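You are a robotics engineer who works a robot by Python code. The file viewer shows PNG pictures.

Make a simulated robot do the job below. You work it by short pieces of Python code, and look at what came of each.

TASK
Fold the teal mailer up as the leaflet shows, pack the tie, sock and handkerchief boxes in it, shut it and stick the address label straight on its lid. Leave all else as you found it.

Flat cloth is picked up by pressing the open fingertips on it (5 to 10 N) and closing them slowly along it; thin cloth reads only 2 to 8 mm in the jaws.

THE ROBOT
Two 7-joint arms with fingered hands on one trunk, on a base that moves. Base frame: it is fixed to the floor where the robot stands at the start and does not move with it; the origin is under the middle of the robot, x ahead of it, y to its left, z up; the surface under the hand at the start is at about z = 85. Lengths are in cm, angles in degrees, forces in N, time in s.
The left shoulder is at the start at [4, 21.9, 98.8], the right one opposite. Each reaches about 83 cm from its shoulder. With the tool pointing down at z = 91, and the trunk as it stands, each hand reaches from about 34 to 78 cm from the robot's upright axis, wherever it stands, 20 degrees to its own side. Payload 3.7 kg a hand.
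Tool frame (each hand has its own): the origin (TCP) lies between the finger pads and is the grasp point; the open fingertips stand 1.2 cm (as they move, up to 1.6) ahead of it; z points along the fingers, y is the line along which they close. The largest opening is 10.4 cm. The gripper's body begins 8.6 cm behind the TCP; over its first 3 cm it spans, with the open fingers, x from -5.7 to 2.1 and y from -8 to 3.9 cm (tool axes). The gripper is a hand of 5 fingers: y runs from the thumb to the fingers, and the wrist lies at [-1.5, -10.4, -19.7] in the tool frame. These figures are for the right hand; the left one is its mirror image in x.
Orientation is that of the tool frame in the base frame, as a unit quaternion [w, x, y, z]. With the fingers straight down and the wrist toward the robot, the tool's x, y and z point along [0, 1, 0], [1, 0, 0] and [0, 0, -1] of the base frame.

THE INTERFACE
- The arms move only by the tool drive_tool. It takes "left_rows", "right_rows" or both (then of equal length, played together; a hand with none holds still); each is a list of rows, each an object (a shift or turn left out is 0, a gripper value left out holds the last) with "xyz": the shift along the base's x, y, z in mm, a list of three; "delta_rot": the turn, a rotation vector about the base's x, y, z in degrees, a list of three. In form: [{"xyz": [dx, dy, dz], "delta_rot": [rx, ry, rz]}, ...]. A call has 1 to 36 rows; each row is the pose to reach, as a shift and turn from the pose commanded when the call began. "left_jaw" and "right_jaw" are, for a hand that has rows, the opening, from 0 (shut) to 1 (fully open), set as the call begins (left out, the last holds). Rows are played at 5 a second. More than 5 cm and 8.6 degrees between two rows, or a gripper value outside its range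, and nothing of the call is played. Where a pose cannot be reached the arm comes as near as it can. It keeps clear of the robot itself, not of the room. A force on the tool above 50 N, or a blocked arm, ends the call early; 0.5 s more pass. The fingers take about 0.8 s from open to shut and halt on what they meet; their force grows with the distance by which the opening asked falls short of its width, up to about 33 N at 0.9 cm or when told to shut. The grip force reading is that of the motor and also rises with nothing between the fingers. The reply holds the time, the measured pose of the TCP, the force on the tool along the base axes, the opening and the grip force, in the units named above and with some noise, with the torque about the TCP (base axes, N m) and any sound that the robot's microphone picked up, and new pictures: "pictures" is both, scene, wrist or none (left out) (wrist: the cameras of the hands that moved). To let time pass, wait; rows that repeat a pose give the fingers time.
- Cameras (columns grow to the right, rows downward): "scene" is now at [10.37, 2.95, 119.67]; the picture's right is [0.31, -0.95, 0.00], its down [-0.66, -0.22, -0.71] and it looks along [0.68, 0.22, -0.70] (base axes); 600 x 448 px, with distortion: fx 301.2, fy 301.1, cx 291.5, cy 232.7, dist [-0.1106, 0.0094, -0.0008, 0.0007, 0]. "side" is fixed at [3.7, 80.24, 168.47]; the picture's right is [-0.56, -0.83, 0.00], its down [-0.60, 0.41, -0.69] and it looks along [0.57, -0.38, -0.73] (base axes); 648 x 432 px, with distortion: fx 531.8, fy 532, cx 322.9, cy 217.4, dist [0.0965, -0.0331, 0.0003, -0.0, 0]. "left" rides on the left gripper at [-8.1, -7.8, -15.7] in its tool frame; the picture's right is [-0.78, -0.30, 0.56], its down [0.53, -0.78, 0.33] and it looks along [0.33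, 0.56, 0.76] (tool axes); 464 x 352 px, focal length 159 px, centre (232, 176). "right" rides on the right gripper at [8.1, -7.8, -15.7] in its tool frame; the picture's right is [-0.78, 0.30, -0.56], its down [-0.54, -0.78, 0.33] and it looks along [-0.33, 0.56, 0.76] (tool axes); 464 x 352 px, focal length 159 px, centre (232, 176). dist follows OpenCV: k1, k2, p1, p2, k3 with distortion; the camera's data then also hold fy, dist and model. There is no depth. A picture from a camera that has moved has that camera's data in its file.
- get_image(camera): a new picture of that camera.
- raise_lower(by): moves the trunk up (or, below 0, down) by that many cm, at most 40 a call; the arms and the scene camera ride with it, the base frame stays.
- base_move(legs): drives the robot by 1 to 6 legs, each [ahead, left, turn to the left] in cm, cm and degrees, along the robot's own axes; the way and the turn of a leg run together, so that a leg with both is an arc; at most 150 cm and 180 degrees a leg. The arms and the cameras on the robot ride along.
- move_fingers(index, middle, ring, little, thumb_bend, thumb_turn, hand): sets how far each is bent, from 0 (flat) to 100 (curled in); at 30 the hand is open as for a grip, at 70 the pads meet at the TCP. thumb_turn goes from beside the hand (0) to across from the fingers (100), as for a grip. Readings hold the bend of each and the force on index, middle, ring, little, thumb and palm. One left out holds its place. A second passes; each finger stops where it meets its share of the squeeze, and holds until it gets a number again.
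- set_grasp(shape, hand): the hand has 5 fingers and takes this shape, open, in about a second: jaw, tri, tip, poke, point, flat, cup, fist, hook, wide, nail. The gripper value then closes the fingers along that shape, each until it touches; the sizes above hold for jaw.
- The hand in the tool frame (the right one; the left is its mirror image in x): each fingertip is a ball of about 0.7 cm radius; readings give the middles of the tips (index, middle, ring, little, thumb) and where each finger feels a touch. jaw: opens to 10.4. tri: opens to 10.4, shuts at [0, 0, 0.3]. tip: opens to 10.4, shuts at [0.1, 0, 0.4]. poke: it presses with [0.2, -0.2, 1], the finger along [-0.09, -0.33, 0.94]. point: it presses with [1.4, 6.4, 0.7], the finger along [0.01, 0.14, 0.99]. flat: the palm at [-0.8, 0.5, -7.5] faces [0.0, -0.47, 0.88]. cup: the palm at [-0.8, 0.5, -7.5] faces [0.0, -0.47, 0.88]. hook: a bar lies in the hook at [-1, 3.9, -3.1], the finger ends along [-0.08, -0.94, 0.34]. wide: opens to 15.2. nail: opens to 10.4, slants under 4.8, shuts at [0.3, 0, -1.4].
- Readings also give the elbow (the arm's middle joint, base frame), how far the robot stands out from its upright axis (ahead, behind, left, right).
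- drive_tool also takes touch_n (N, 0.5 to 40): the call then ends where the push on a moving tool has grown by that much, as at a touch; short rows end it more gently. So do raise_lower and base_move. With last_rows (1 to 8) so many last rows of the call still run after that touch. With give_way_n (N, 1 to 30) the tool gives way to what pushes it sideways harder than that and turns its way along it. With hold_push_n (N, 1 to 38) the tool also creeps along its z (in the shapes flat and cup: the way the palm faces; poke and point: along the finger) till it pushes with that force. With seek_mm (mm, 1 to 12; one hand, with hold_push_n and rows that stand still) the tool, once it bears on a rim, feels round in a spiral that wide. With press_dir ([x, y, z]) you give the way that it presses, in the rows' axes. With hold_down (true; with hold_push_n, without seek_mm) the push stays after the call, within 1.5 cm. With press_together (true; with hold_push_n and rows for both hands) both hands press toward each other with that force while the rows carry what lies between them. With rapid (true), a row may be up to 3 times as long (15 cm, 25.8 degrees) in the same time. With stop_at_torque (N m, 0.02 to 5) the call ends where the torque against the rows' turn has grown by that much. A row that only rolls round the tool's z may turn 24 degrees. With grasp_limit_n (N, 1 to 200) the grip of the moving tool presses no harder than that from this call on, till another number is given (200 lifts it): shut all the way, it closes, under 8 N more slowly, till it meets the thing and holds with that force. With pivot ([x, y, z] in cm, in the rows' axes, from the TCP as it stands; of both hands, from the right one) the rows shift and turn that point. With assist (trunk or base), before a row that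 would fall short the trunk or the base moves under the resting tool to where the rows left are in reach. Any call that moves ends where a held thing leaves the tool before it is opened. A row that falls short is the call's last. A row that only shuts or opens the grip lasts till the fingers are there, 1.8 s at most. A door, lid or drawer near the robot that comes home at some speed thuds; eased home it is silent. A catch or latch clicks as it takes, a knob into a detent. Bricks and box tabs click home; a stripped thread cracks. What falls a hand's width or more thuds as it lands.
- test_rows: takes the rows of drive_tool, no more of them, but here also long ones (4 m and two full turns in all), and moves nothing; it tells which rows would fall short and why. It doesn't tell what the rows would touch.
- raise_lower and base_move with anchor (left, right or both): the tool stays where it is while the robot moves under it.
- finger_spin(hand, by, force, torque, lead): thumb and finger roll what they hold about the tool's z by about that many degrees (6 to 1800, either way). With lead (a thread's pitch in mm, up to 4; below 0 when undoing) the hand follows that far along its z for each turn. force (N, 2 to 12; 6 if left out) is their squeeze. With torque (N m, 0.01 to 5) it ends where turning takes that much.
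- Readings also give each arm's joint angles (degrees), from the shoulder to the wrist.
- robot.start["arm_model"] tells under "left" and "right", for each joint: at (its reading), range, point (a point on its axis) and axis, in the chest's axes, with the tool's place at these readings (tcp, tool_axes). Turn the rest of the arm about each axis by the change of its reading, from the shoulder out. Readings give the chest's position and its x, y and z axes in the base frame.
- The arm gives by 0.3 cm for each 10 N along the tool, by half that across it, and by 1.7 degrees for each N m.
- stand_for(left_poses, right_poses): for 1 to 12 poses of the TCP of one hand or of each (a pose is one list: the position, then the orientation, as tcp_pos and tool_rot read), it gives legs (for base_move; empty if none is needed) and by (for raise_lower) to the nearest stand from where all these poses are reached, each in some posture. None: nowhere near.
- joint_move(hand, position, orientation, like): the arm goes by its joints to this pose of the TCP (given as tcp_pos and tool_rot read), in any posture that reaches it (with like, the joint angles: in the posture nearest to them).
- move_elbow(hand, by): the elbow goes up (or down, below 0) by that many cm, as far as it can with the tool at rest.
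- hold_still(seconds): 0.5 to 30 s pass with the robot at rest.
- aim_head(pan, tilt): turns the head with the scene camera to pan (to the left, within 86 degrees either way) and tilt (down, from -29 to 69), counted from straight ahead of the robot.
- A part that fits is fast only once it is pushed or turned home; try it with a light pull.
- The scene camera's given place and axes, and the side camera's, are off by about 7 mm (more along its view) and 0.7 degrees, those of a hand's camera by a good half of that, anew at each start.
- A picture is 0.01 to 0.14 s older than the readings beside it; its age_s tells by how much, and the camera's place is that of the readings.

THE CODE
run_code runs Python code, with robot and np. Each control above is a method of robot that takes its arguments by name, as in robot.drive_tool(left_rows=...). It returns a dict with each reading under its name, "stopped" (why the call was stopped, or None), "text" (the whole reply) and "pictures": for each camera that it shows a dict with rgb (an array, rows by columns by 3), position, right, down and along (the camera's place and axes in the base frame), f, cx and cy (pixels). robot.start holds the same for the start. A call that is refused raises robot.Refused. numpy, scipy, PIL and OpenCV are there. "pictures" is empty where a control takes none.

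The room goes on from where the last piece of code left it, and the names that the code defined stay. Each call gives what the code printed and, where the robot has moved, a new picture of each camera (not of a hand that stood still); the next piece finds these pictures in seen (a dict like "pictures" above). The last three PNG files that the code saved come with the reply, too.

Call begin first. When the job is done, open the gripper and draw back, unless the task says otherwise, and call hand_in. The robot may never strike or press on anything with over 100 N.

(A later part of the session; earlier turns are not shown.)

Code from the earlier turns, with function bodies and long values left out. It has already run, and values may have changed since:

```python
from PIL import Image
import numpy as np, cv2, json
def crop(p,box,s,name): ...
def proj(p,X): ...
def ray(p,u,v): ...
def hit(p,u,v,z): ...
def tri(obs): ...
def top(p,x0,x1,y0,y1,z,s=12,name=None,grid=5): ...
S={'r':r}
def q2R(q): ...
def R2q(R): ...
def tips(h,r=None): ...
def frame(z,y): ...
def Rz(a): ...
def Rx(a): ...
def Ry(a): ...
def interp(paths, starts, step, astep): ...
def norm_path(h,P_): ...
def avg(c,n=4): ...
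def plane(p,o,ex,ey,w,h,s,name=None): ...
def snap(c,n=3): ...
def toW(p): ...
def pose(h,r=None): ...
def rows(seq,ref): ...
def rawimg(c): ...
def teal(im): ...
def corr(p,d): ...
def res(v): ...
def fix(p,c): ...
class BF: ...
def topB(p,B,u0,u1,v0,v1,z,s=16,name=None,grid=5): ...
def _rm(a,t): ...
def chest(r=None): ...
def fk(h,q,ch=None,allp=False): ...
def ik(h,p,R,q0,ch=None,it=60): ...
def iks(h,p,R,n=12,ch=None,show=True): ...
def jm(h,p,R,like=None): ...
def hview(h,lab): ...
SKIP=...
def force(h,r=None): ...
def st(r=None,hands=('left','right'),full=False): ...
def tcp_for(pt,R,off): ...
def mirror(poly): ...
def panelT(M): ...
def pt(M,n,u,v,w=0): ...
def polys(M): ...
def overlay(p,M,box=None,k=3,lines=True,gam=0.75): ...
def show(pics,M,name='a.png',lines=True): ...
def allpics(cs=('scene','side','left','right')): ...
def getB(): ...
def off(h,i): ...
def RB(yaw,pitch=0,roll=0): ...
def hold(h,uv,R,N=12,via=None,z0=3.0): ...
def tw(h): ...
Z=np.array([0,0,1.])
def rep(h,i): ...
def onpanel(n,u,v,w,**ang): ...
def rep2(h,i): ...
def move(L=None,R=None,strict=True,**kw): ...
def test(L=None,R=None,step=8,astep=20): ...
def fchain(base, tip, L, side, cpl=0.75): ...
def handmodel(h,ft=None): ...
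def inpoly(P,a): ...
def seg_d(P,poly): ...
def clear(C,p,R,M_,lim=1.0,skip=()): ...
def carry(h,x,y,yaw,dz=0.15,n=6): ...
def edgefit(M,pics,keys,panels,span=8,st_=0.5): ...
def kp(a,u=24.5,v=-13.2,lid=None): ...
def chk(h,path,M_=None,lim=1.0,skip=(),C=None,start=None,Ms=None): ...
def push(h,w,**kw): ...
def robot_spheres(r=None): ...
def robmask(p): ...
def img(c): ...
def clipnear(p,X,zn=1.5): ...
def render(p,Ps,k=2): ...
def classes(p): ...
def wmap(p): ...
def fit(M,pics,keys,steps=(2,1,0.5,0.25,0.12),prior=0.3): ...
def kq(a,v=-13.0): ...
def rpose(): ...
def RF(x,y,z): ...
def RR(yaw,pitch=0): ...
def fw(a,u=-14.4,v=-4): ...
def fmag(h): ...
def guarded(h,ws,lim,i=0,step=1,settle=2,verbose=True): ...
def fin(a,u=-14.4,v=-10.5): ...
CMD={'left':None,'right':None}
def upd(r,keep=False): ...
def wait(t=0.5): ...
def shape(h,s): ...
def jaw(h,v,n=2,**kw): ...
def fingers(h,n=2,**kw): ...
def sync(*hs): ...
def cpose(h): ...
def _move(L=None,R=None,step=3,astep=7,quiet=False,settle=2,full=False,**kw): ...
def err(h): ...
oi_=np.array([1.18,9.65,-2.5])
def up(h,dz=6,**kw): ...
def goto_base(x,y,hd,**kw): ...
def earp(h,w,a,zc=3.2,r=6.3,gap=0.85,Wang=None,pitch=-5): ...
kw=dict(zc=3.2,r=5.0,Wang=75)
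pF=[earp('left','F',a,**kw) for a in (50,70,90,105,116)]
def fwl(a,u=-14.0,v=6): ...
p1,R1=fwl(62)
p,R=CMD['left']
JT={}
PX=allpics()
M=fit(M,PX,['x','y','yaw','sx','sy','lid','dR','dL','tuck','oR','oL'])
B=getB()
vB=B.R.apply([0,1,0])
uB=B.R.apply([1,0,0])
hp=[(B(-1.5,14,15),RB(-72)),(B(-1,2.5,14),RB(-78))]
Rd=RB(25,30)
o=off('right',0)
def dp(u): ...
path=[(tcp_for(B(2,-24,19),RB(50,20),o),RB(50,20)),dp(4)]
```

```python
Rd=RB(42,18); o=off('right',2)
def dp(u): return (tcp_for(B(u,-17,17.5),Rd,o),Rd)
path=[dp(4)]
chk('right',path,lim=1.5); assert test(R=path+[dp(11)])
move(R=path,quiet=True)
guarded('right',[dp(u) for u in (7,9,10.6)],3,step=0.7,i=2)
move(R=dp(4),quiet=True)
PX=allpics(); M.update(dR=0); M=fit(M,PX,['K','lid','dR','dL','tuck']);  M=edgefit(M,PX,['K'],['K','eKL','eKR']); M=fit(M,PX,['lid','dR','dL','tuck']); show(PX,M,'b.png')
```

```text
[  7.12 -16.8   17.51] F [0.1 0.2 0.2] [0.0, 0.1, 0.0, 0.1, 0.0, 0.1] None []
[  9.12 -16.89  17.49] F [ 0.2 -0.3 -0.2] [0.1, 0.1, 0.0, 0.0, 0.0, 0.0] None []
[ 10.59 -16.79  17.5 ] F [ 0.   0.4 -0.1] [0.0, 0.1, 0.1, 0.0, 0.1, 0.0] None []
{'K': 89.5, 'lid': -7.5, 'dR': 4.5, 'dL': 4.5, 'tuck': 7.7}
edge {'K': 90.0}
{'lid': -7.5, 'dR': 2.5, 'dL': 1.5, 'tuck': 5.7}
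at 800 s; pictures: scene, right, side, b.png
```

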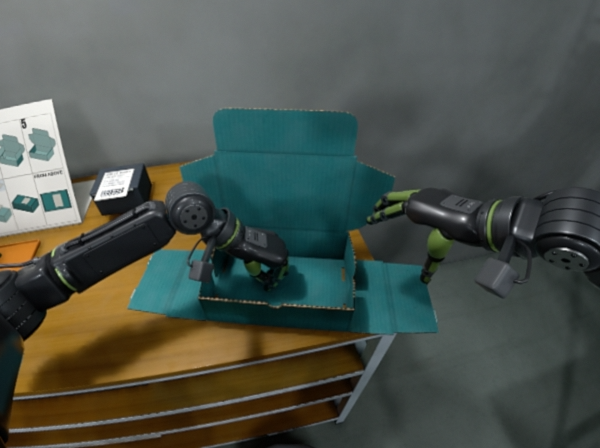

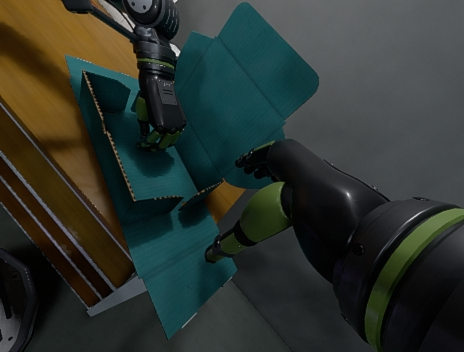

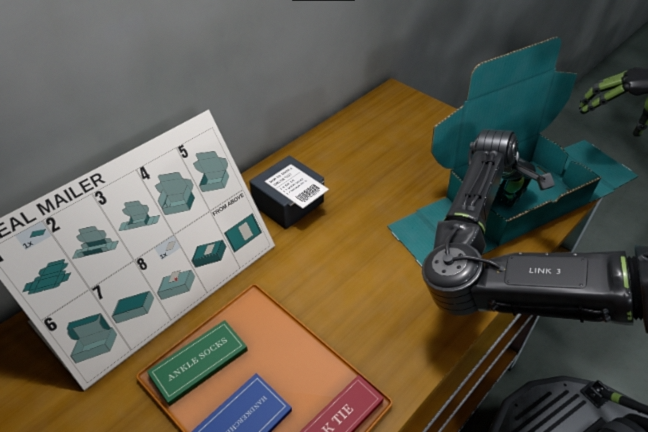

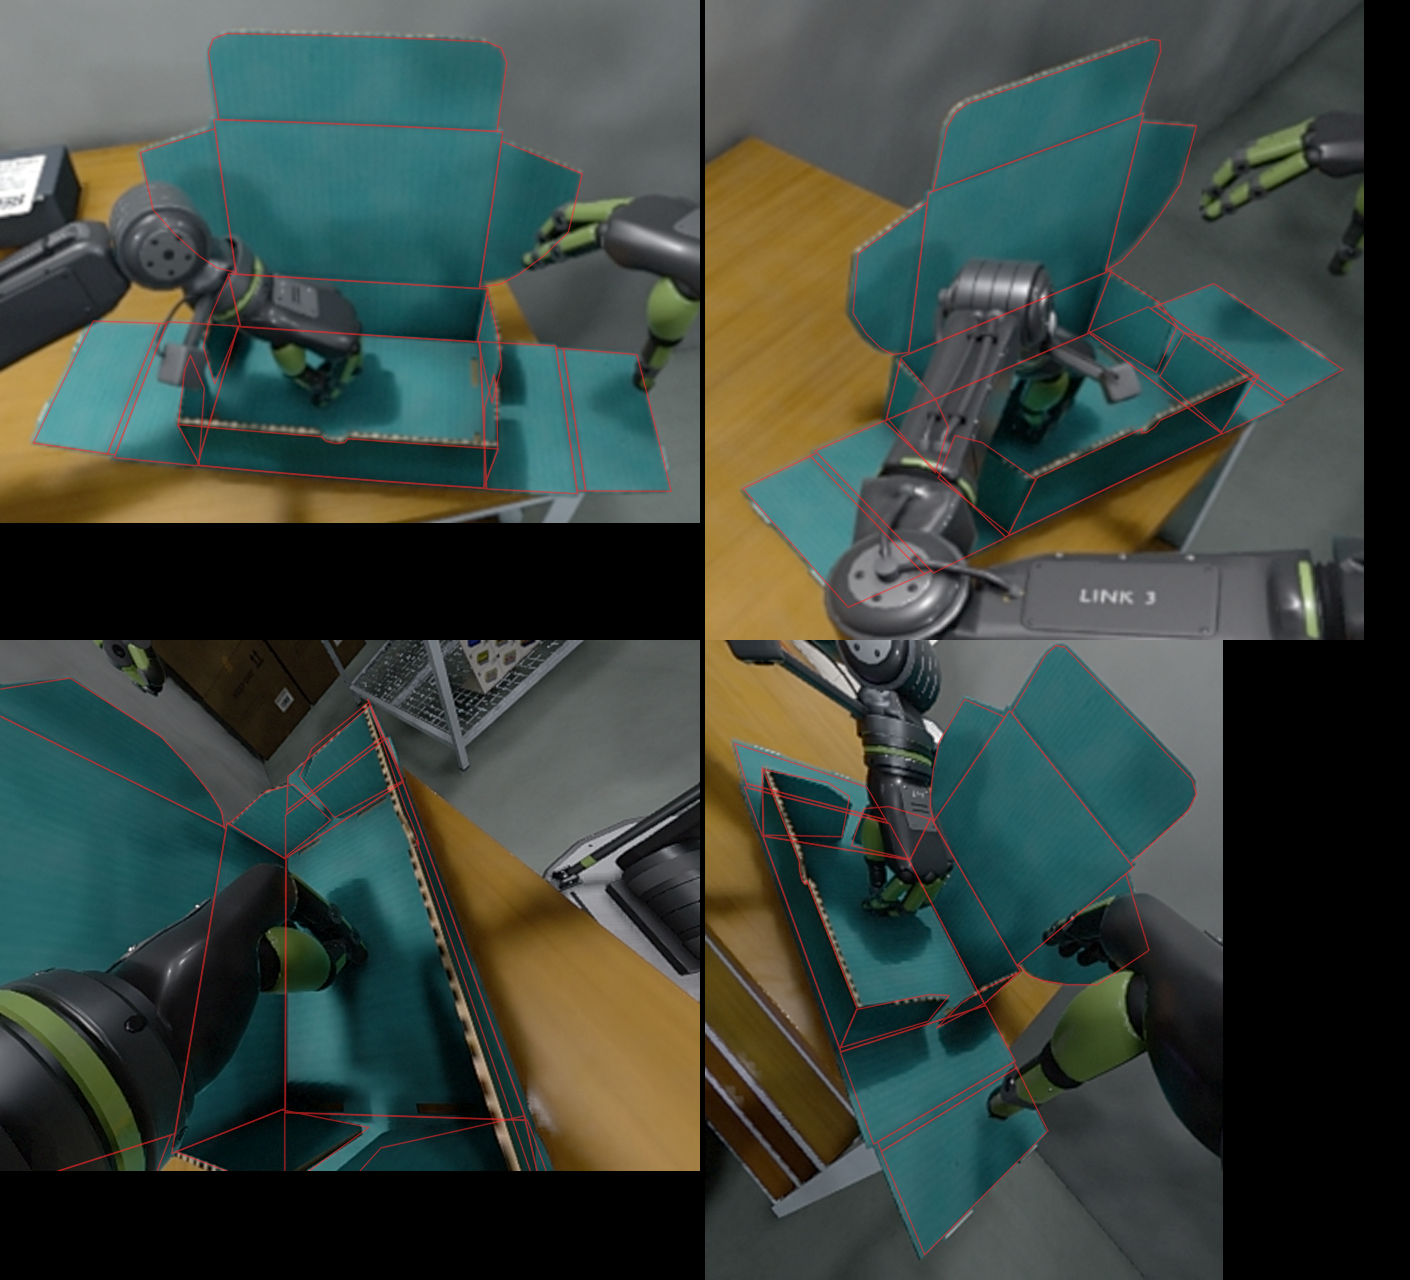

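```python
def jawtips(w,h):
    ks=sorted(JT); A=np.array([JT[k] for k in ks]); t=np.array([[np.interp(w,ks,A[:,i,j]) for j in range(3)] for i in range(5)])
    if h=='left': t[:,0]*=-1
    return t
def sidep(h,o,phi,r=5.5,uc=-1.5,pitchA=(62,45),tin=0.0):
    sg=1 if h=='left' else -1; s_='L' if sg==1 else 'R'; ang={'o'+s_:o,'s'+s_:phi/2,'i'+s_:phi/2}
    Fp=B.inv(onpanel('i'+s_,uc,sg*(21.3+r),-0.88,**ang))
    def both(phi_,Fp):
        T=np.array([uc,sg*(13.72-tin),np.interp(phi_,[90,180],[4.6,2.7])]); dv=sg*(T[1]-Fp[1]); dz=Fp[2]-T[2]
        return np.hypot(dv,dz),np.degrees(np.arctan2(dz,dv))
    if phi>=90: d,pitch=both(phi,Fp)
    else:
        d9,p9=both(90,B.inv(onpanel('i'+s_,uc,sg*(21.3+r),-0.88,**{'o'+s_:90,'s'+s_:45,'i'+s_:45})))
        if o<90: d,pitch=11.8,np.interp(o,[0,90],pitchA)
        else: d,pitch=np.interp(phi,[25,90],[11.8,d9]),np.interp(phi,[25,90],[pitchA[1],p9])
    w=float(np.clip((d-1.4)/10.4,0,1)); R=RB(-sg*90,pitch)
    return (tcp_for(B(Fp),R,[0,d/2,0.36]),R),w,ang
plan=[(-12,0),(0,0),(15,12),(30,22),(45,24),(60,25),(75,25),(89,25),(90,40),(90,55),(90,70),(90,82),(90,92),(90,105),(90,118),(90,130),(90,142),(90,154),(90,166),(90,180)]
q=S['r']['right_joint angles']
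for o_,ph in plan:
    (p,R),w,ang=sidep('right',o_,ph); ang={k:max(v,0) for k,v in ang.items()}; q,e=ik('right',p,R,q)
    print(o_,ph,B.inv(p).round(1),round(w,2),round(float(np.degrees(np.arcsin(R.apply([0,1,0])[2])))),q.round(0),round(e,1),clear(handmodel('right',jawtips(w,'right')),p,R,{**M,**ang},0.8))
w0=sidep('right',-12,0)[0]; app=[(B(-1.5,-42,14),RB(85,40)),(w0[0]-vB*6,w0[1]),w0]
chk('right',app,lim=1.5); print(test(R=app+[sidep('right',*x)[0] for x in plan[1::2]]))
```

```text
-12 0 [ -1.5 -29.4  -8.7] 1.0 62 [  26.   30.   -5.   35.  123. -112. -113.] 0.0 []
0 0 [ -1.5 -29.9  -5.8] 1.0 62 [  22.   33.   -3.   45.  126. -109. -106.] 0.0 ['index/iR -0.1', 'middle/iR -0.7', 'ring/iR -0.8', 'little/iR -0.8']
15 12 [ -1.5 -29.6  -0.8] 1.0 59 [  17.   35.    1.   63.  128. -103.  -94.] 0.0 ['index/iR 0.4', 'middle/iR -0.7', 'ring/iR -0.2', 'little/iR 0.1']
30 22 [ -1.5 -27.7   3.6] 1.0 56 [ 15.  36.   4.  76. 128. -97. -84.] 0.0 ['index/iR 0.3', 'middle/iR -0.1', 'ring/iR -0.0']
45 24 [ -1.5 -25.3   6.6] 1.0 54 [ 15.  36.   4.  85. 125. -92. -77.] 0.0 ['index/iR 0.3', 'middle/iR -0.1', 'ring/iR 0.0']
60 25 [ -1.5 -22.2   8.7] 1.0 51 [ 16.  36.   2.  92. 122. -87. -71.] 0.0 ['index/iR 0.2', 'middle/iR -0.1', 'ring/iR 0.1']
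75 25 [ -1.5 -18.9   9.8] 1.0 48 [ 19.  35.  -2.  98. 118. -83. -65.] 0.0 ['index/iR 0.2', 'middle/iR -0.1', 'ring/iR 0.2']
89 25 [ -1.5 -15.7  10.1] 1.0 45 [ 21.  34.  -7. 101. 114. -78. -61.] 0.0 ['index/iR 0.1', 'middle/iR -0.1', 'ring/iR 0.2']
90 40 [ -1.5 -13.9   9.9] 0.93 42 [ 23.  35. -11. 103. 111. -76. -59.] 0.0 ['index/iR -0.1', 'middle/iR -0.1', 'ring/iR 0.3']
90 55 [ -1.5 -12.6   9.4] 0.85 40 [ 25.  35. -15. 104. 109. -74. -57.] 0.0 ['index/iR -0.3', 'middle/iR -0.0', 'ring/iR 0.3']
90 70 [ -1.5 -11.4   8.6] 0.78 37 [ 26.  36. -18. 105. 106. -72. -55.] 0.0 ['index/iR -0.2', 'middle/iR -0.0', 'ring/iR 0.3']
90 82 [ -1.5 -10.8   7.9] 0.72 35 [ 28.  36. -21. 105. 105. -70. -54.] 0.0 ['thumb/eFR 0.6', 'thumb/oR 0.6', 'index/iR -0.0', 'middle/iR -0.1', 'ring/iR 0.3']
90 92 [ -1.5 -10.4   7.1] 0.67 33 [ 29.  37. -24. 105. 103. -69. -53.] 0.0 ['thumb/eFR 0.2', 'thumb/oR 0.2', 'index/iR 0.0', 'middle/iR -0.1', 'ring/iR 0.3']
90 105 [ -1.5 -10.3   6.4] 0.63 26 [ 35.  40. -32. 106. 100. -68. -49.] 0.0 ['thumb/eFR 0.2', 'thumb/oR 0.2', 'index/iR 0.0', 'middle/iR -0.1', 'ring/iR 0.3']
90 118 [ -1.5 -10.4   5.6] 0.57 20 [ 41.  43. -40. 107.  98. -66. -44.] 0.0 ['thumb/eFR 0.3', 'thumb/oR 0.2', 'index/iR 0.0', 'middle/iR -0.0', 'ring/iR 0.3']
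90 130 [ -1.5 -10.6   4.9] 0.5 14 [ 47.  44. -48. 107.  96. -66. -40.] 0.0 ['thumb/eFR 0.3', 'thumb/oR 0.2', 'index/iR -0.0', 'middle/iR -0.0', 'ring/iR 0.2']
90 142 [ -1.5 -10.9   4.3] 0.43 9 [ 54.  45. -55. 108.  94. -66. -37.] 0.0 ['thumb/eFR 0.2', 'thumb/oR 0.1', 'index/iR -0.0', 'middle/iR -0.0', 'ring/iR 0.1']
90 154 [ -1.5 -11.3   3.7] 0.34 3 [ 59.  45. -62. 108.  92. -67. -33.] 0.0 ['thumb/eFR 0.2', 'thumb/oR 0.1', 'index/iR -0.0', 'middle/iR -0.0', 'ring/iR 0.1']
90 166 [ -1.5 -11.8   3.3] 0.24 -2 [ 64.  45. -67. 107.  91. -68. -30.] 0.0 ['thumb/eFR 0.3', 'thumb/oR 0.2', 'index/iR -0.0', 'middle/iR -0.1', 'ring/iR 0.2', 'little/iR 0.6']
90 180 [ -1.5 -12.4   2.9] 0.12 -6 [ 68.  44. -72. 107.  90. -69. -28.] 0.0 ['index/eFR 0.6', 'middle/eFR 0.6', 'thumb/eFR 0.2', 'index/oR 0.7', 'middle/oR 0.6', 'ring/oR 0.8', 'thumb/oR 0.1', 'index/iR -0.0', 'middle/iR -0.1', 'ring/iR 0.0', 'little/iR 0.4']
  seg 2 {'middle/iR': 1.0}
right hand would fall short: row 6 (row 6: joint 6 at its end (1 is at the shoulder); short by 2.3 cm and 2.0 degrees; another posture of the arm reaches the last pose; with assist the robot looks for a place from which the rows are in reach)
right fingertips at the last pose, as now bent (base frame): [[47.8, -8.5, 86.9], [49.5, -8.5, 86.8], [51.1, -8.5, 87.2], [52.7, -8.7, 89.1], [47.5, -20.2, 88.2]]
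False
at 800 s; pictures: scene, side
```

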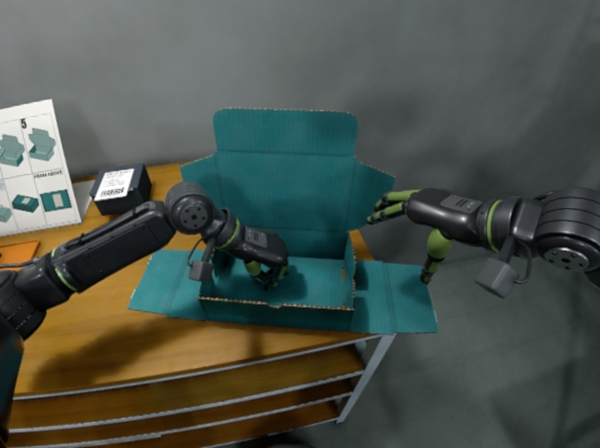

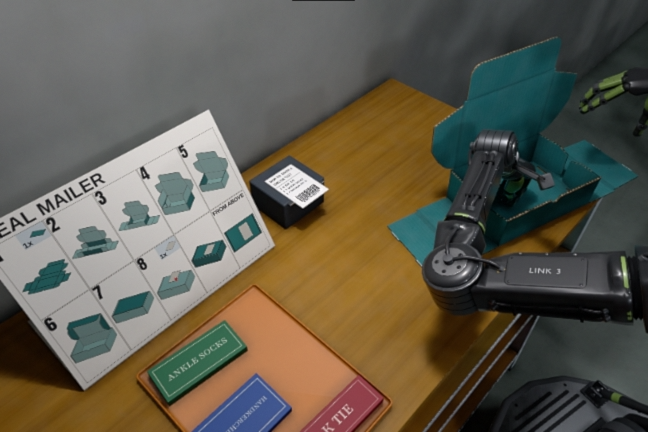

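```python
_sidep=sidep
def sidep(h,o,phi,**kw):
    (p,R),w,ang=_sidep(h,o,phi,pitchA=(57,45),**kw)
    dy=np.interp(o,[10,70],[22,0])*(1 if h=='left' else -1)
    if dy!=0:
        tip=p+R.apply([0,5.9,0.36]); R=Rz(dy)*R; p=tcp_for(tip,R,[0,5.9,0.36])
    return (p,R),w,ang
w0=sidep('right',-13,0)[0]; app=[(B(-3,-41,14),RB(70,40)),(w0[0]-vB*6,w0[1]),w0]
chk('right',app,lim=1.5); assert test(R=app+[sidep('right',*x)[0] for x in plan[1::2]])
move(R=app,step=2,full=True)
def roll(h,items,lim=6,**kw):
    for o_,ph in items:
        wp,w,ang=sidep(h,o_,ph,**kw); k={}
        if abs(w-S.get('w'+h,1))>0.01: k={h+'_jaw':w}; S['w'+h]=w
        push(h,wp,step=0.8,settle=3,**k); print((o_,ph),'w',S['r'][h+'_grip_width'],end=' '); rep2(h,1)
        for l in S['r']['text'].split('\n'):
            if not any(l.startswith(x) for x in SKIP) and 'touch' not in l and 'still press' not in l: print('   >>',l)
        M.update({a:max(b,0) for a,b in ang.items()})
        if fmag(h)>lim: print('GUARD'); return False
    return True
S['wright']=1
roll('right',plan[1:7],4)
PX=allpics(); N=fit(M,PX,['oR','sR']); show(PX,N,'b.png')
```

```text
seg 2 {'middle/iR': 0.9}
  > left_still pressing with: 18
right p [ 37.89 -40.1   76.27] z [ 0.52  0.66 -0.55] y [0.34 0.43 0.84] F [-0.1  0.3  0.1] w 10.2 ff [0.0, 0.0, 0.1, 0.0, 0.0, 0.0]
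   j [-1.6, 26.9, 14.1, 71.9, 121.7, -85.6, -101.7] elb [  2. -42.  86.] bend [30.0, 30.0, 30.0, 31.0, 30.0, 97.0] tips [[39.6, -37.1, 81.0], [41.0, -38.0, 81.0], [42.1, -39.2, 81.3], [42.2, -41.6, 82.1], [35.9, -42.5, 71.1]]
(0, 0) w 10.19 [ -0.35 -26.99  -0.76] F [ 0.2  0.2 -0.2] [0.0, 0.4, 0.0, 0.1, 0.0, 0.0] None []
(15, 12) w 10.22 [ -0.27 -26.43   4.11] F [ 0.3 -0.1 -0.5] [0.0, 0.7, 0.0, 0.0, 0.0, 0.0] None []
(30, 22) w 10.22 [ -0.27 -24.1    8.27] F [-0.1 -0.6 -0.7] [0.0, 0.8, 0.0, 0.1, 0.0, 0.0] None []
(45, 24) w 10.15 [ -0.3  -21.34  10.86] F [ 0.2 -0.7 -0.3] [1.0, 0.0, 0.0, 0.1, 0.1, 0.0] None []
(60, 25) w 10.3 [ -0.41 -18.11  12.97] F [-0.4 -0.5 -0.2] [0.1, 0.9, 0.0, 0.1, 0.0, 0.1] None []
(75, 25) w 10.22 [ -0.16 -14.49  13.94] F [-0.4 -0.9 -0.3] [0.0, 0.8, 0.0, 0.0, 0.0, 0.0] None []
{'oR': 79.0, 'sR': 8.0}
at 819 s; pictures: scene, right, side, b.png
```

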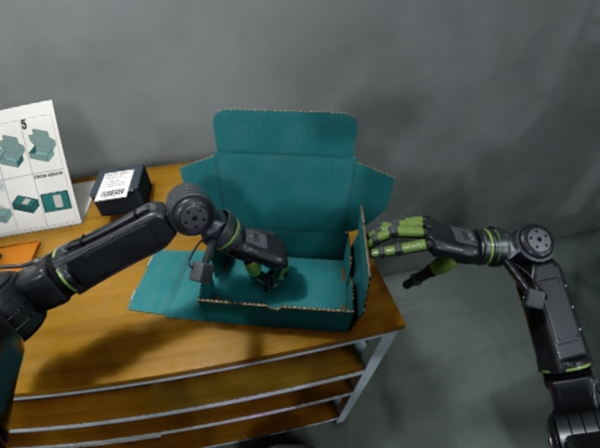

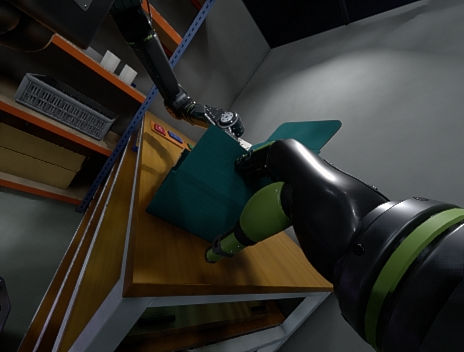

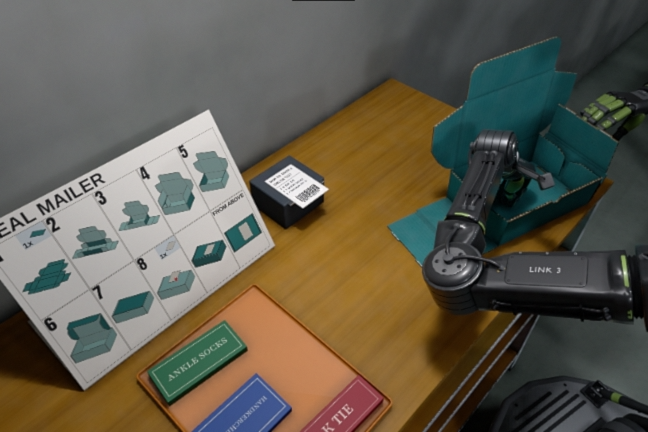

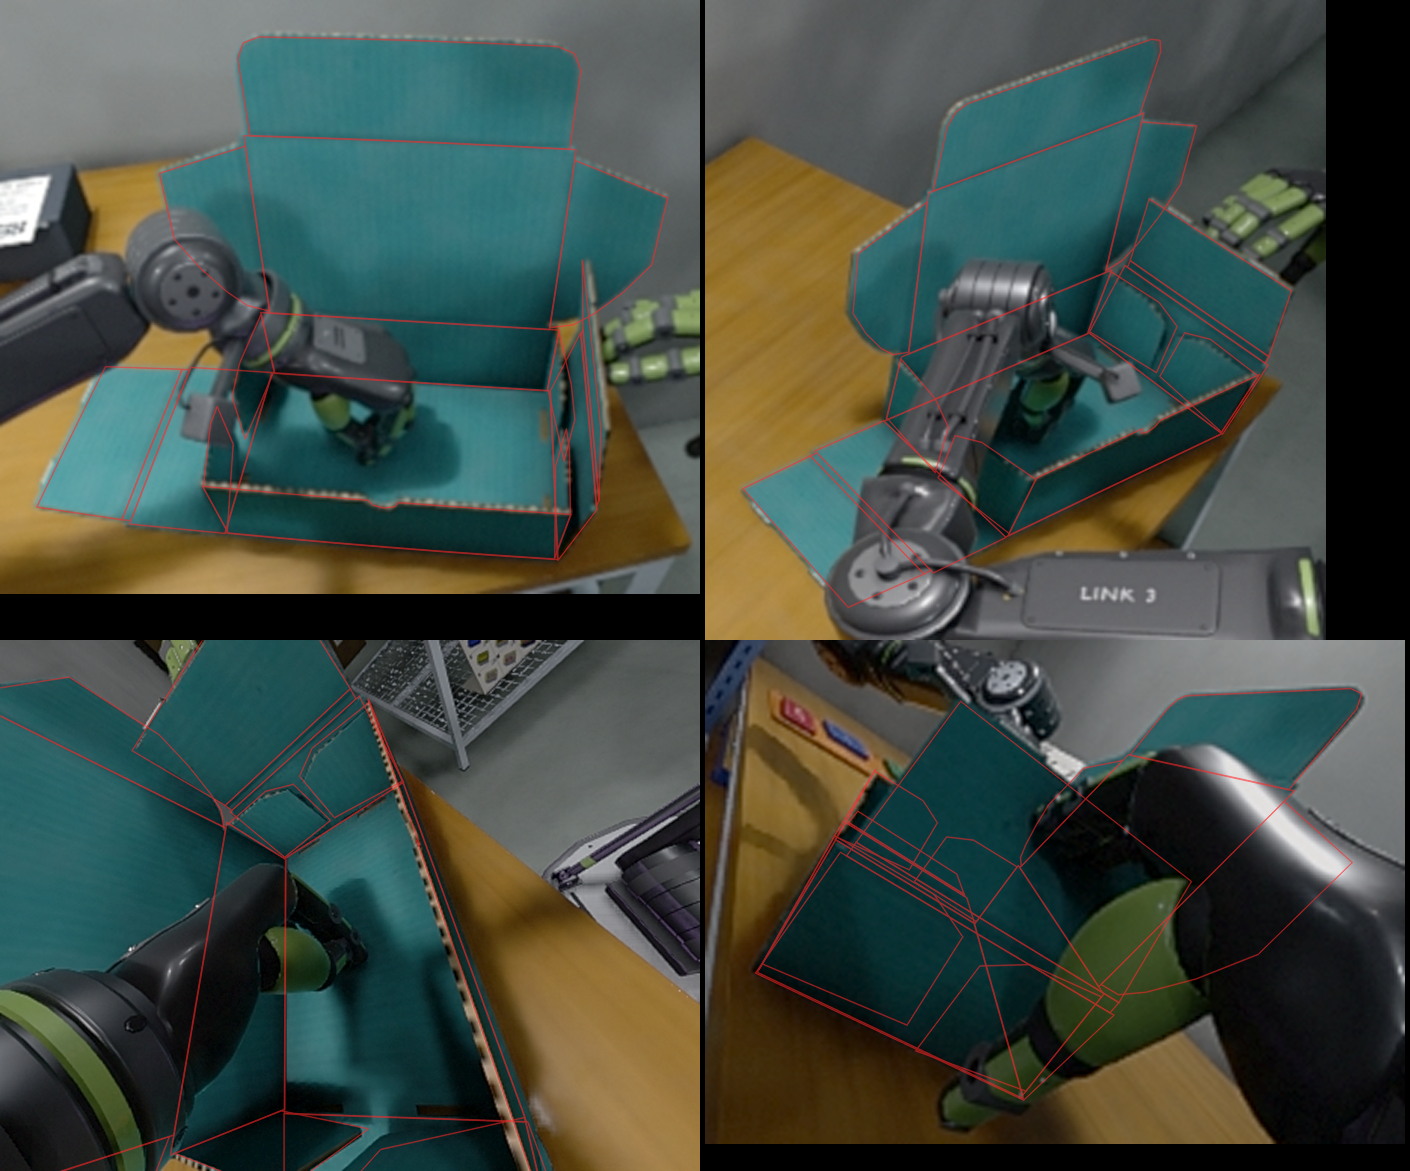

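```python
roll('right',plan[7:13],5)
PX=allpics(); N=fit(M,PX,['oR','sR','iR']); N=edgefit(N,PX,['F','K'],['F','K'],span=6); show(PX,N,'b.png')
```

```text
(89, 25) w 10.31 [ -0.19 -11.19  14.1 ] F [-0.  -1.5 -0.1] [0.0, 1.7, 0.1, 0.1, 0.0, 0.1] None []
(90, 40) w 9.61 [-0.27 -9.45 13.54] F [-0.1 -2.1  0.2] [0.0, 1.7, 0.1, 0.1, 0.1, 0.0] None []
(90, 55) w 8.79 [-0.35 -8.3  12.55] F [-0.1 -1.7  1.4] [0.1, 2.0, 0.0, 0.1, 0.1, 0.0] None []
(90, 70) w 8.08 [-0.3  -7.17 11.1 ] F [-0.4 -2.1  1.3] [0.1, 1.8, 0.0, 0.0, 0.0, 0.0] None []
(90, 82) w 7.54 [-0.28 -6.53 10.12] F [ 0.  -2.   1.7] [0.2, 1.6, 0.0, 0.0, 0.0, 0.1] None []
(90, 92) w 6.93 [-0.25 -6.42  9.24] F [ 0.  -1.5  1.1] [0.1, 1.2, 0.0, 0.1, 0.0, 0.1] None []
{'oR': 94.0, 'sR': 45.0, 'iR': 46.0}
edge {'F': 85.5, 'K': 89.5}
at 828 s; pictures: scene, right, side, b.png
```

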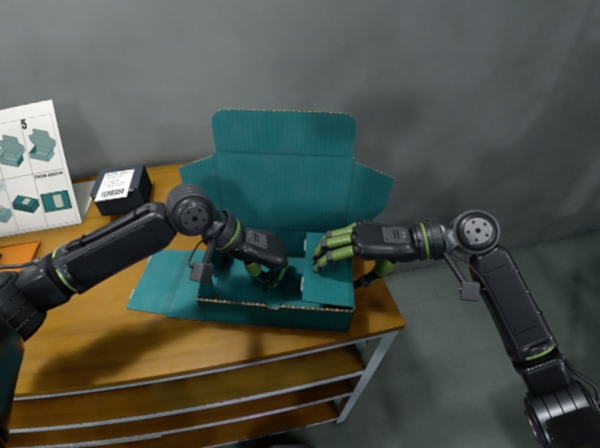

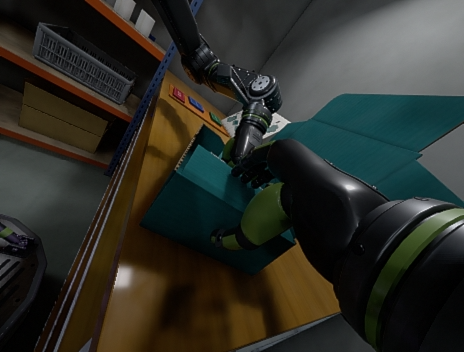

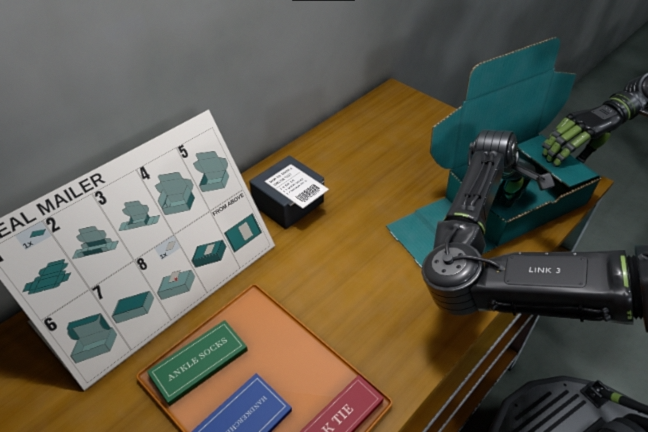

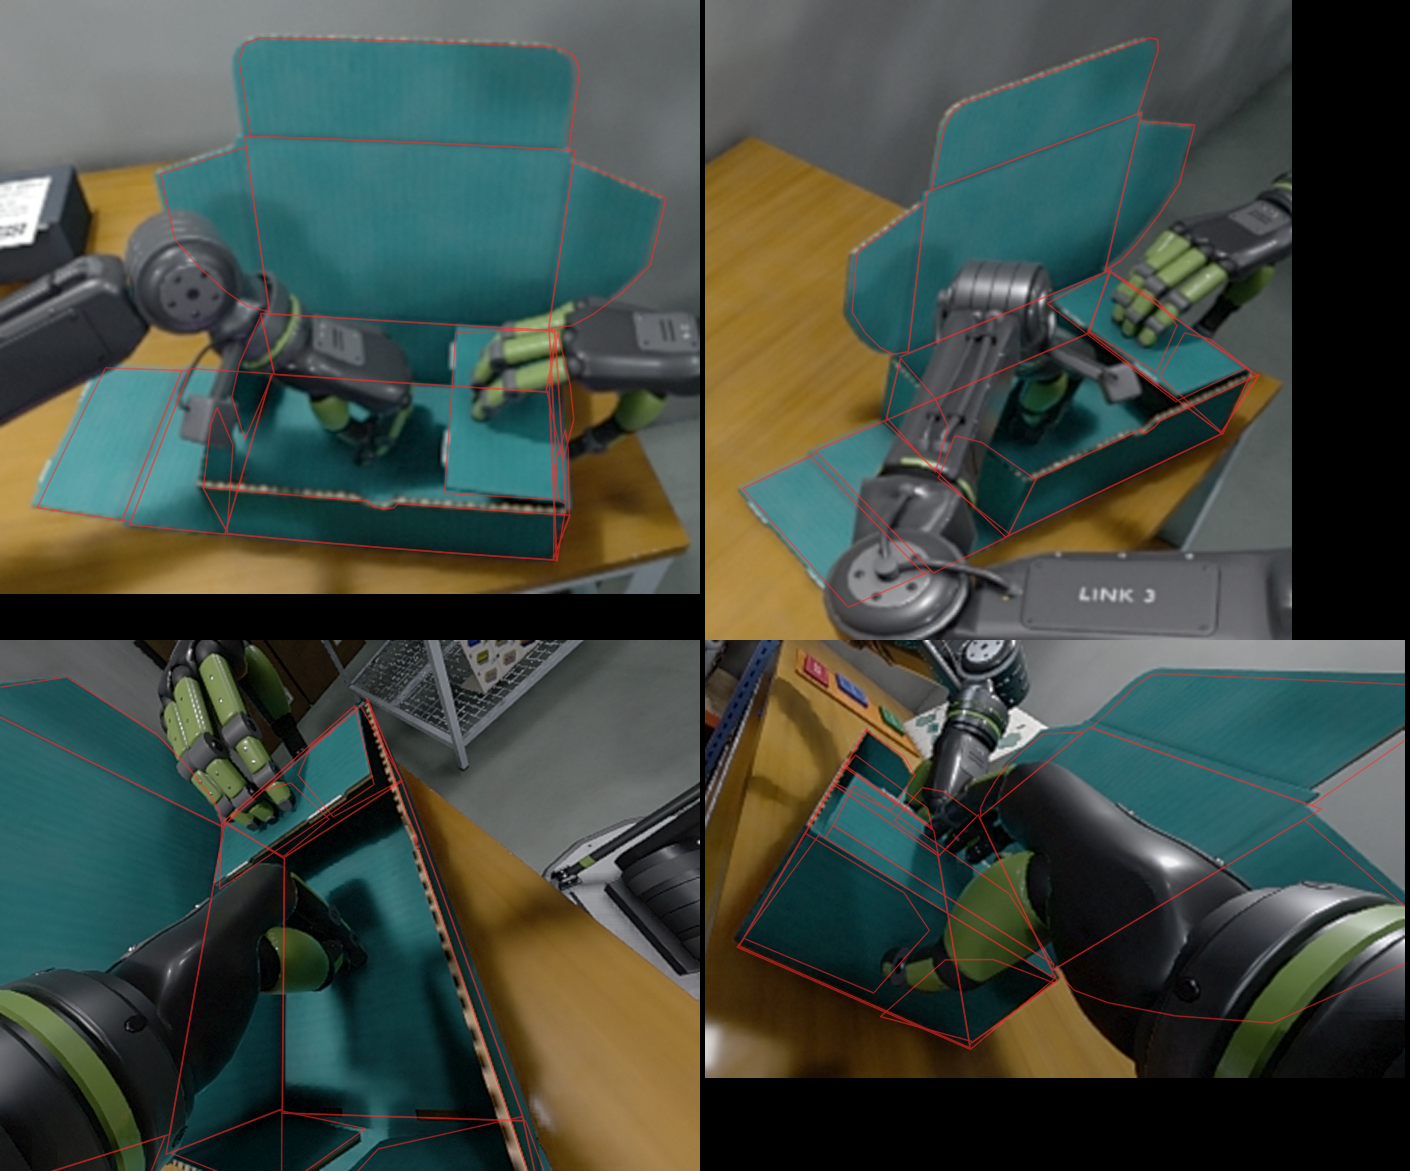

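```python
ok=roll('right',[(90,103),(90,114),(90,125),(90,136),(90,147),(90,157),(90,166)],7)
PX=allpics(); show(PX,M,'b.png'); Image.fromarray(overlay(PX[2],M,box=(150,10,330,190),k=6,lines=False,gam=0.55)).save('a.png')
```

```text
(90, 103) w 6.74 [-0.24 -6.23  8.12] F [-0.1  0.6  2. ] [0.9, 1.0, 0.1, 0.0, 0.0, 0.1] None []
(90, 114) w 6.17 [-0.34 -6.53  6.97] F [ 0.  -0.1  1.6] [0.5, 1.1, 0.0, 0.0, 0.1, 0.0] None []
(90, 125) w 5.67 [-0.25 -6.77  5.88] F [0.2 0.3 1.2] [0.9, 0.6, 0.0, 0.0, 0.0, 0.0] None []
(90, 136) w 4.35 [-0.29 -7.24  4.83] F [ 0.4 -0.3  1.5] [1.0, 0.8, 0.2, 0.0, 2.1, 0.0] None []
(90, 147) w 3.85 [-0.26 -8.3   3.98] F [-0.4 -1.   2.7] [0.6, 0.9, 0.4, 0.1, 1.1, 0.0] None []
(90, 157) w 2.82 [-0.33 -9.1   3.41] F [ 0.2 -4.   2.3] [0.5, 0.8, 0.0, 0.0, 1.5, 0.0] None []
(90, 166) w 2.36 [-0.27 -9.55  2.83] F [-0.2  0.1  2.3] [1.8, 1.8, 0.3, 0.0, 2.2, 0.1] None []
at 837 s; pictures: scene, right, side, b.png, a.png
```

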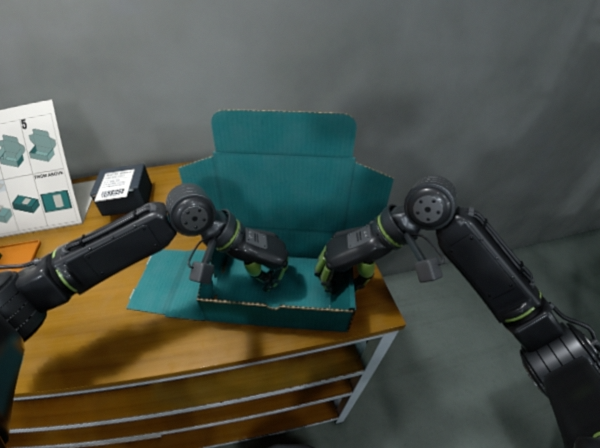

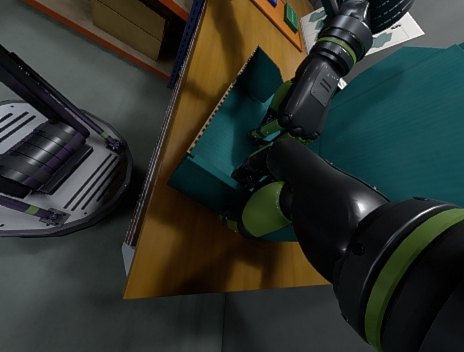

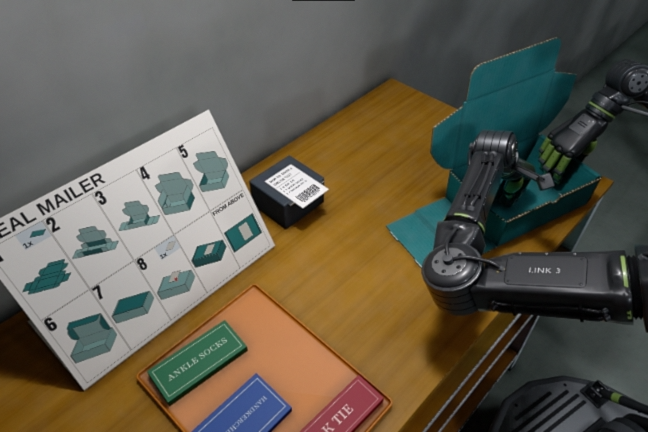

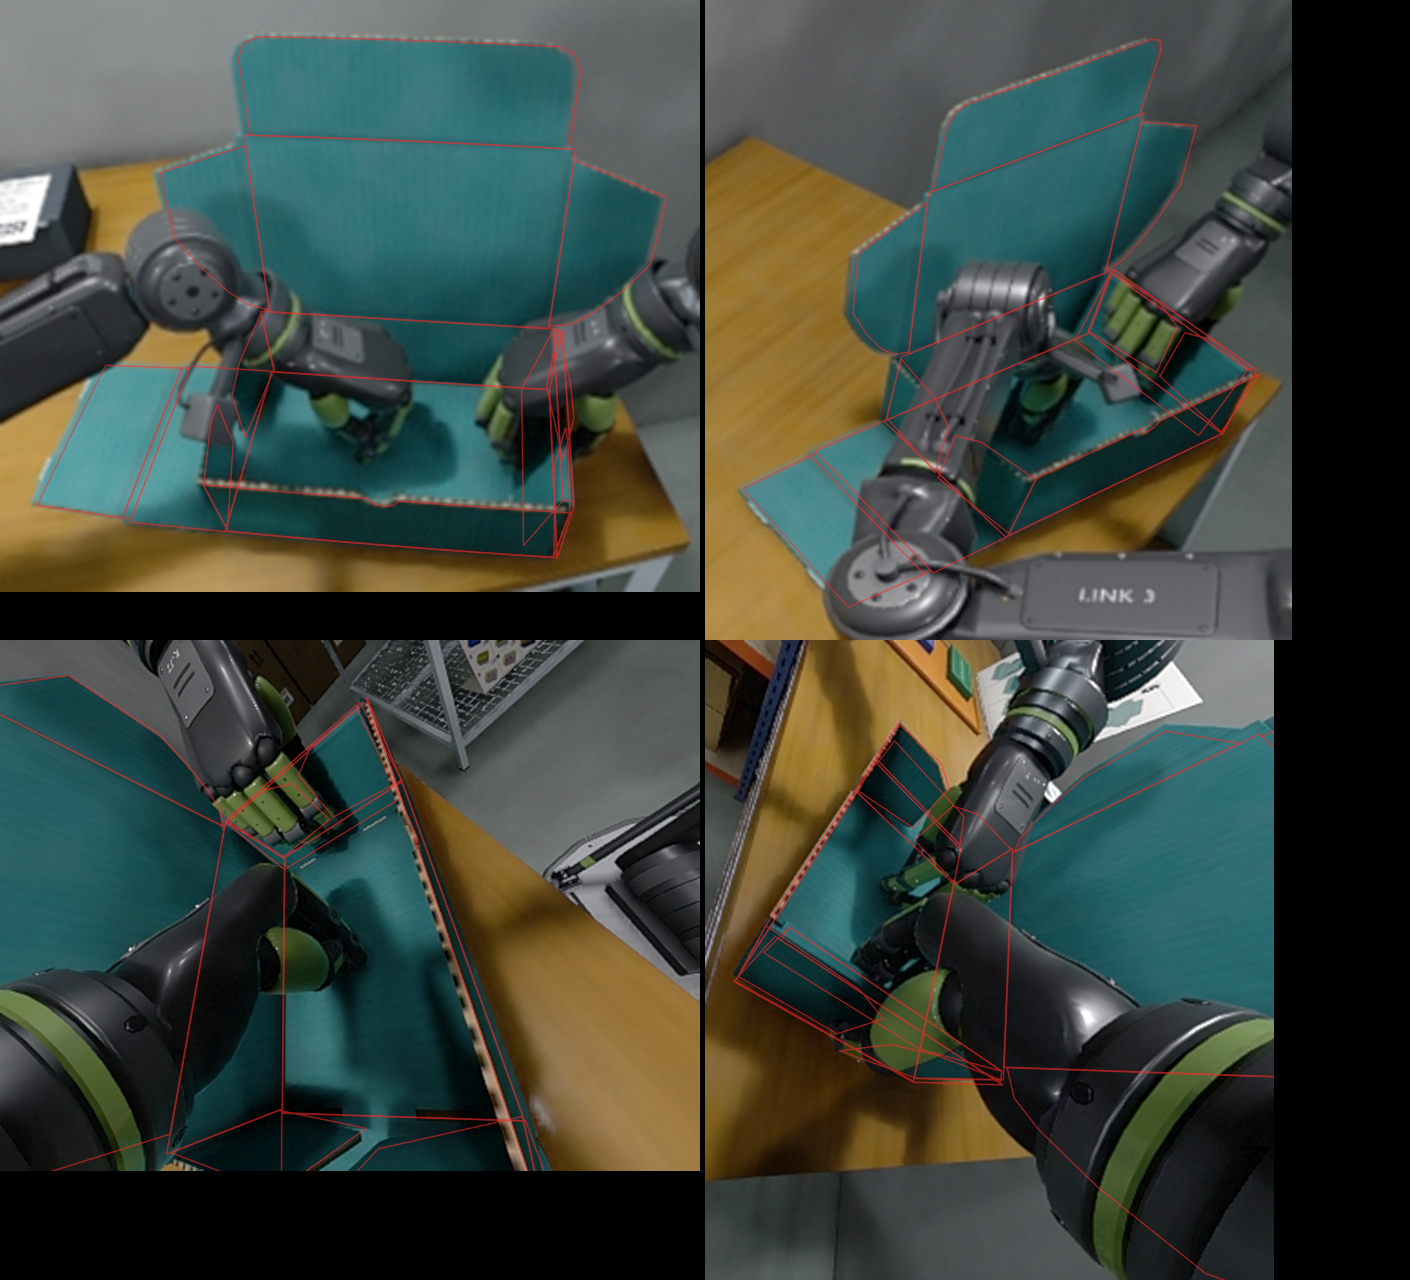

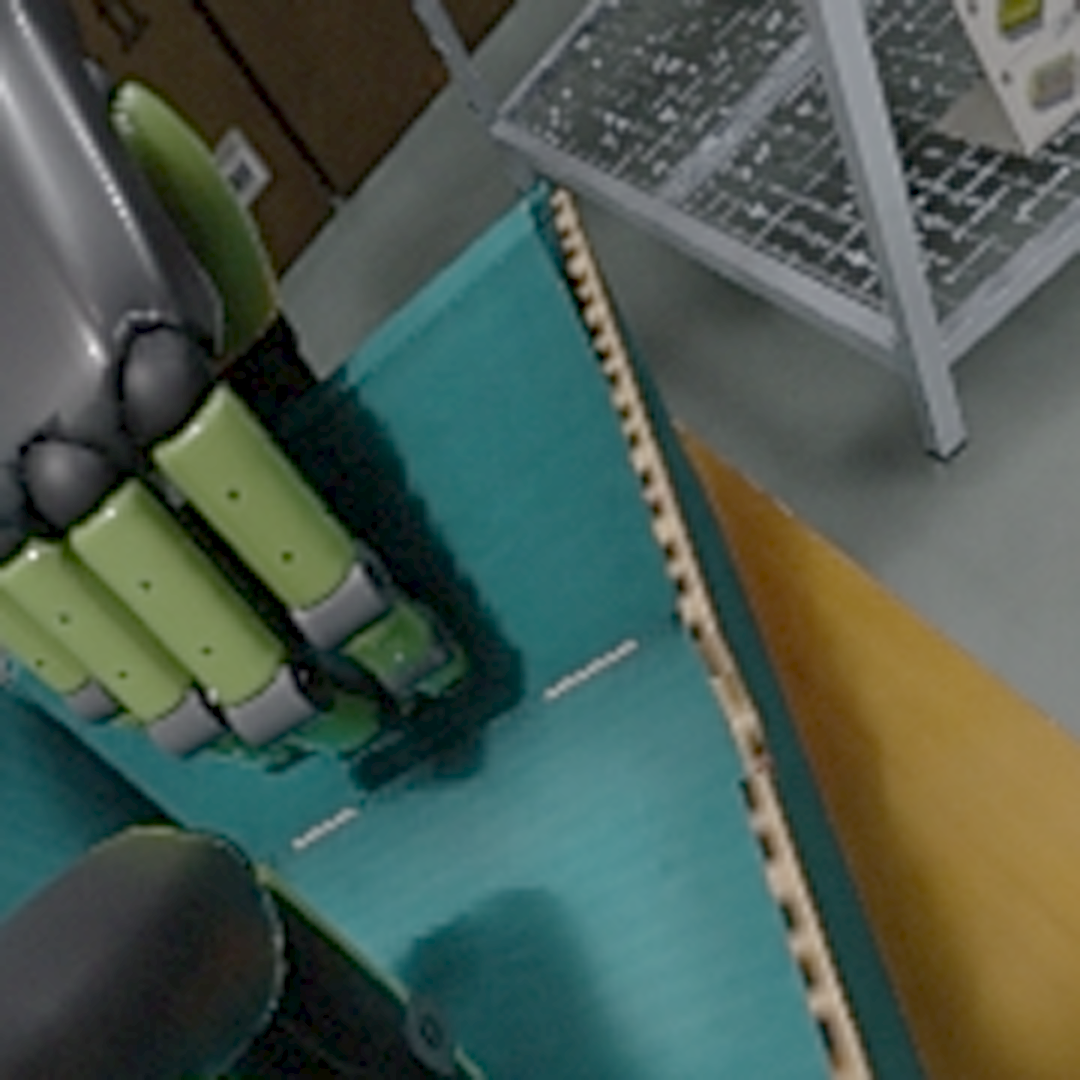

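```python
import inspect
st(full=True)
print(M)
print(plan)
```

```text
  > left_still pressing with: 18
  > left_touch: [[-0.63, -0.39, 0.41], -, [2.26, 0.29, 0.71], -, -]
  > right_touch: [[0.57, 1.47, 0.63], [-1.08, 1.44, 0.57], -, -, [-0.03, -1.16, 0.16]]
left p [ 49.25 -10.21  86.08] z [ 0.01 -0.   -1.  ] y [-0.08 -1.    0.  ] F [-1.5 -1.8 17.8] w 0.0 ff [18.4, 0.1, 1.3, 0.0, 0.1, 0.1]
   j [60.8, 36.6, -66.9, 102.3, 82.9, -64.5, -24.9] elb [ 41.  27. 102.] bend [74.0, 74.0, 71.0, 71.0, 79.0, 100.0] tips [[48.8, -9.5, 86.1], [50.4, -9.9, 86.1], [51.9, -10.7, 86.1], [53.5, -11.1, 87.3], [49.4, -11.3, 86.5]]
right p [ 44.24 -23.41  88.25] z [-0.   -0.03 -1.  ] y [ 0.29  0.96 -0.03] F [-0.1  0.1  2.3] w 2.36 ff [1.8, 1.8, 0.3, 0.0, 2.2, 0.1]
   j [44.3, 32.5, -38.7, 107.1, 77.1, -88.6, -32.7] elb [ 21. -48.  96.] bend [60.0, 60.0, 61.0, 64.0, 62.0, 100.0] tips [[44.2, -21.4, 87.8], [45.9, -21.9, 87.8], [47.3, -22.4, 88.2], [48.8, -22.8, 89.4], [43.7, -25.0, 88.0]]
{'x': 48.904, 'y': -12.8, 'yaw': -16.8, 'F': 85.5, 'K': 90.0, 'lid': -7.52, 'dR': 2.4800000000000004, 'dL': 1.5199999999999996, 'tuck': 5.720000000000004, 'eFR': 88, 'eFL': 79.5, 'eKR': 82, 'eKL': 84.5, 'sy': 0.15, 'oL': -0.52, 'oR': 90, 'sR': 83.0, 'iR': 83.0}
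[(-12, 0), (0, 0), (15, 12), (30, 22), (45, 24), (60, 25), (75, 25), (89, 25), (90, 40), (90, 55), (90, 70), (90, 82), (90, 92), (90, 105), (90, 118), (90, 130), (90, 142), (90, 154), (90, 166), (90, 180)]
at 837 s; pictures: none, as the robot has not moved
```

```python
ps=allpics()
show(ps if isinstance(ps,list) else list(ps.values()),M,'a.png',lines=False)
```

```text
at 837 s; pictures: a.png
```

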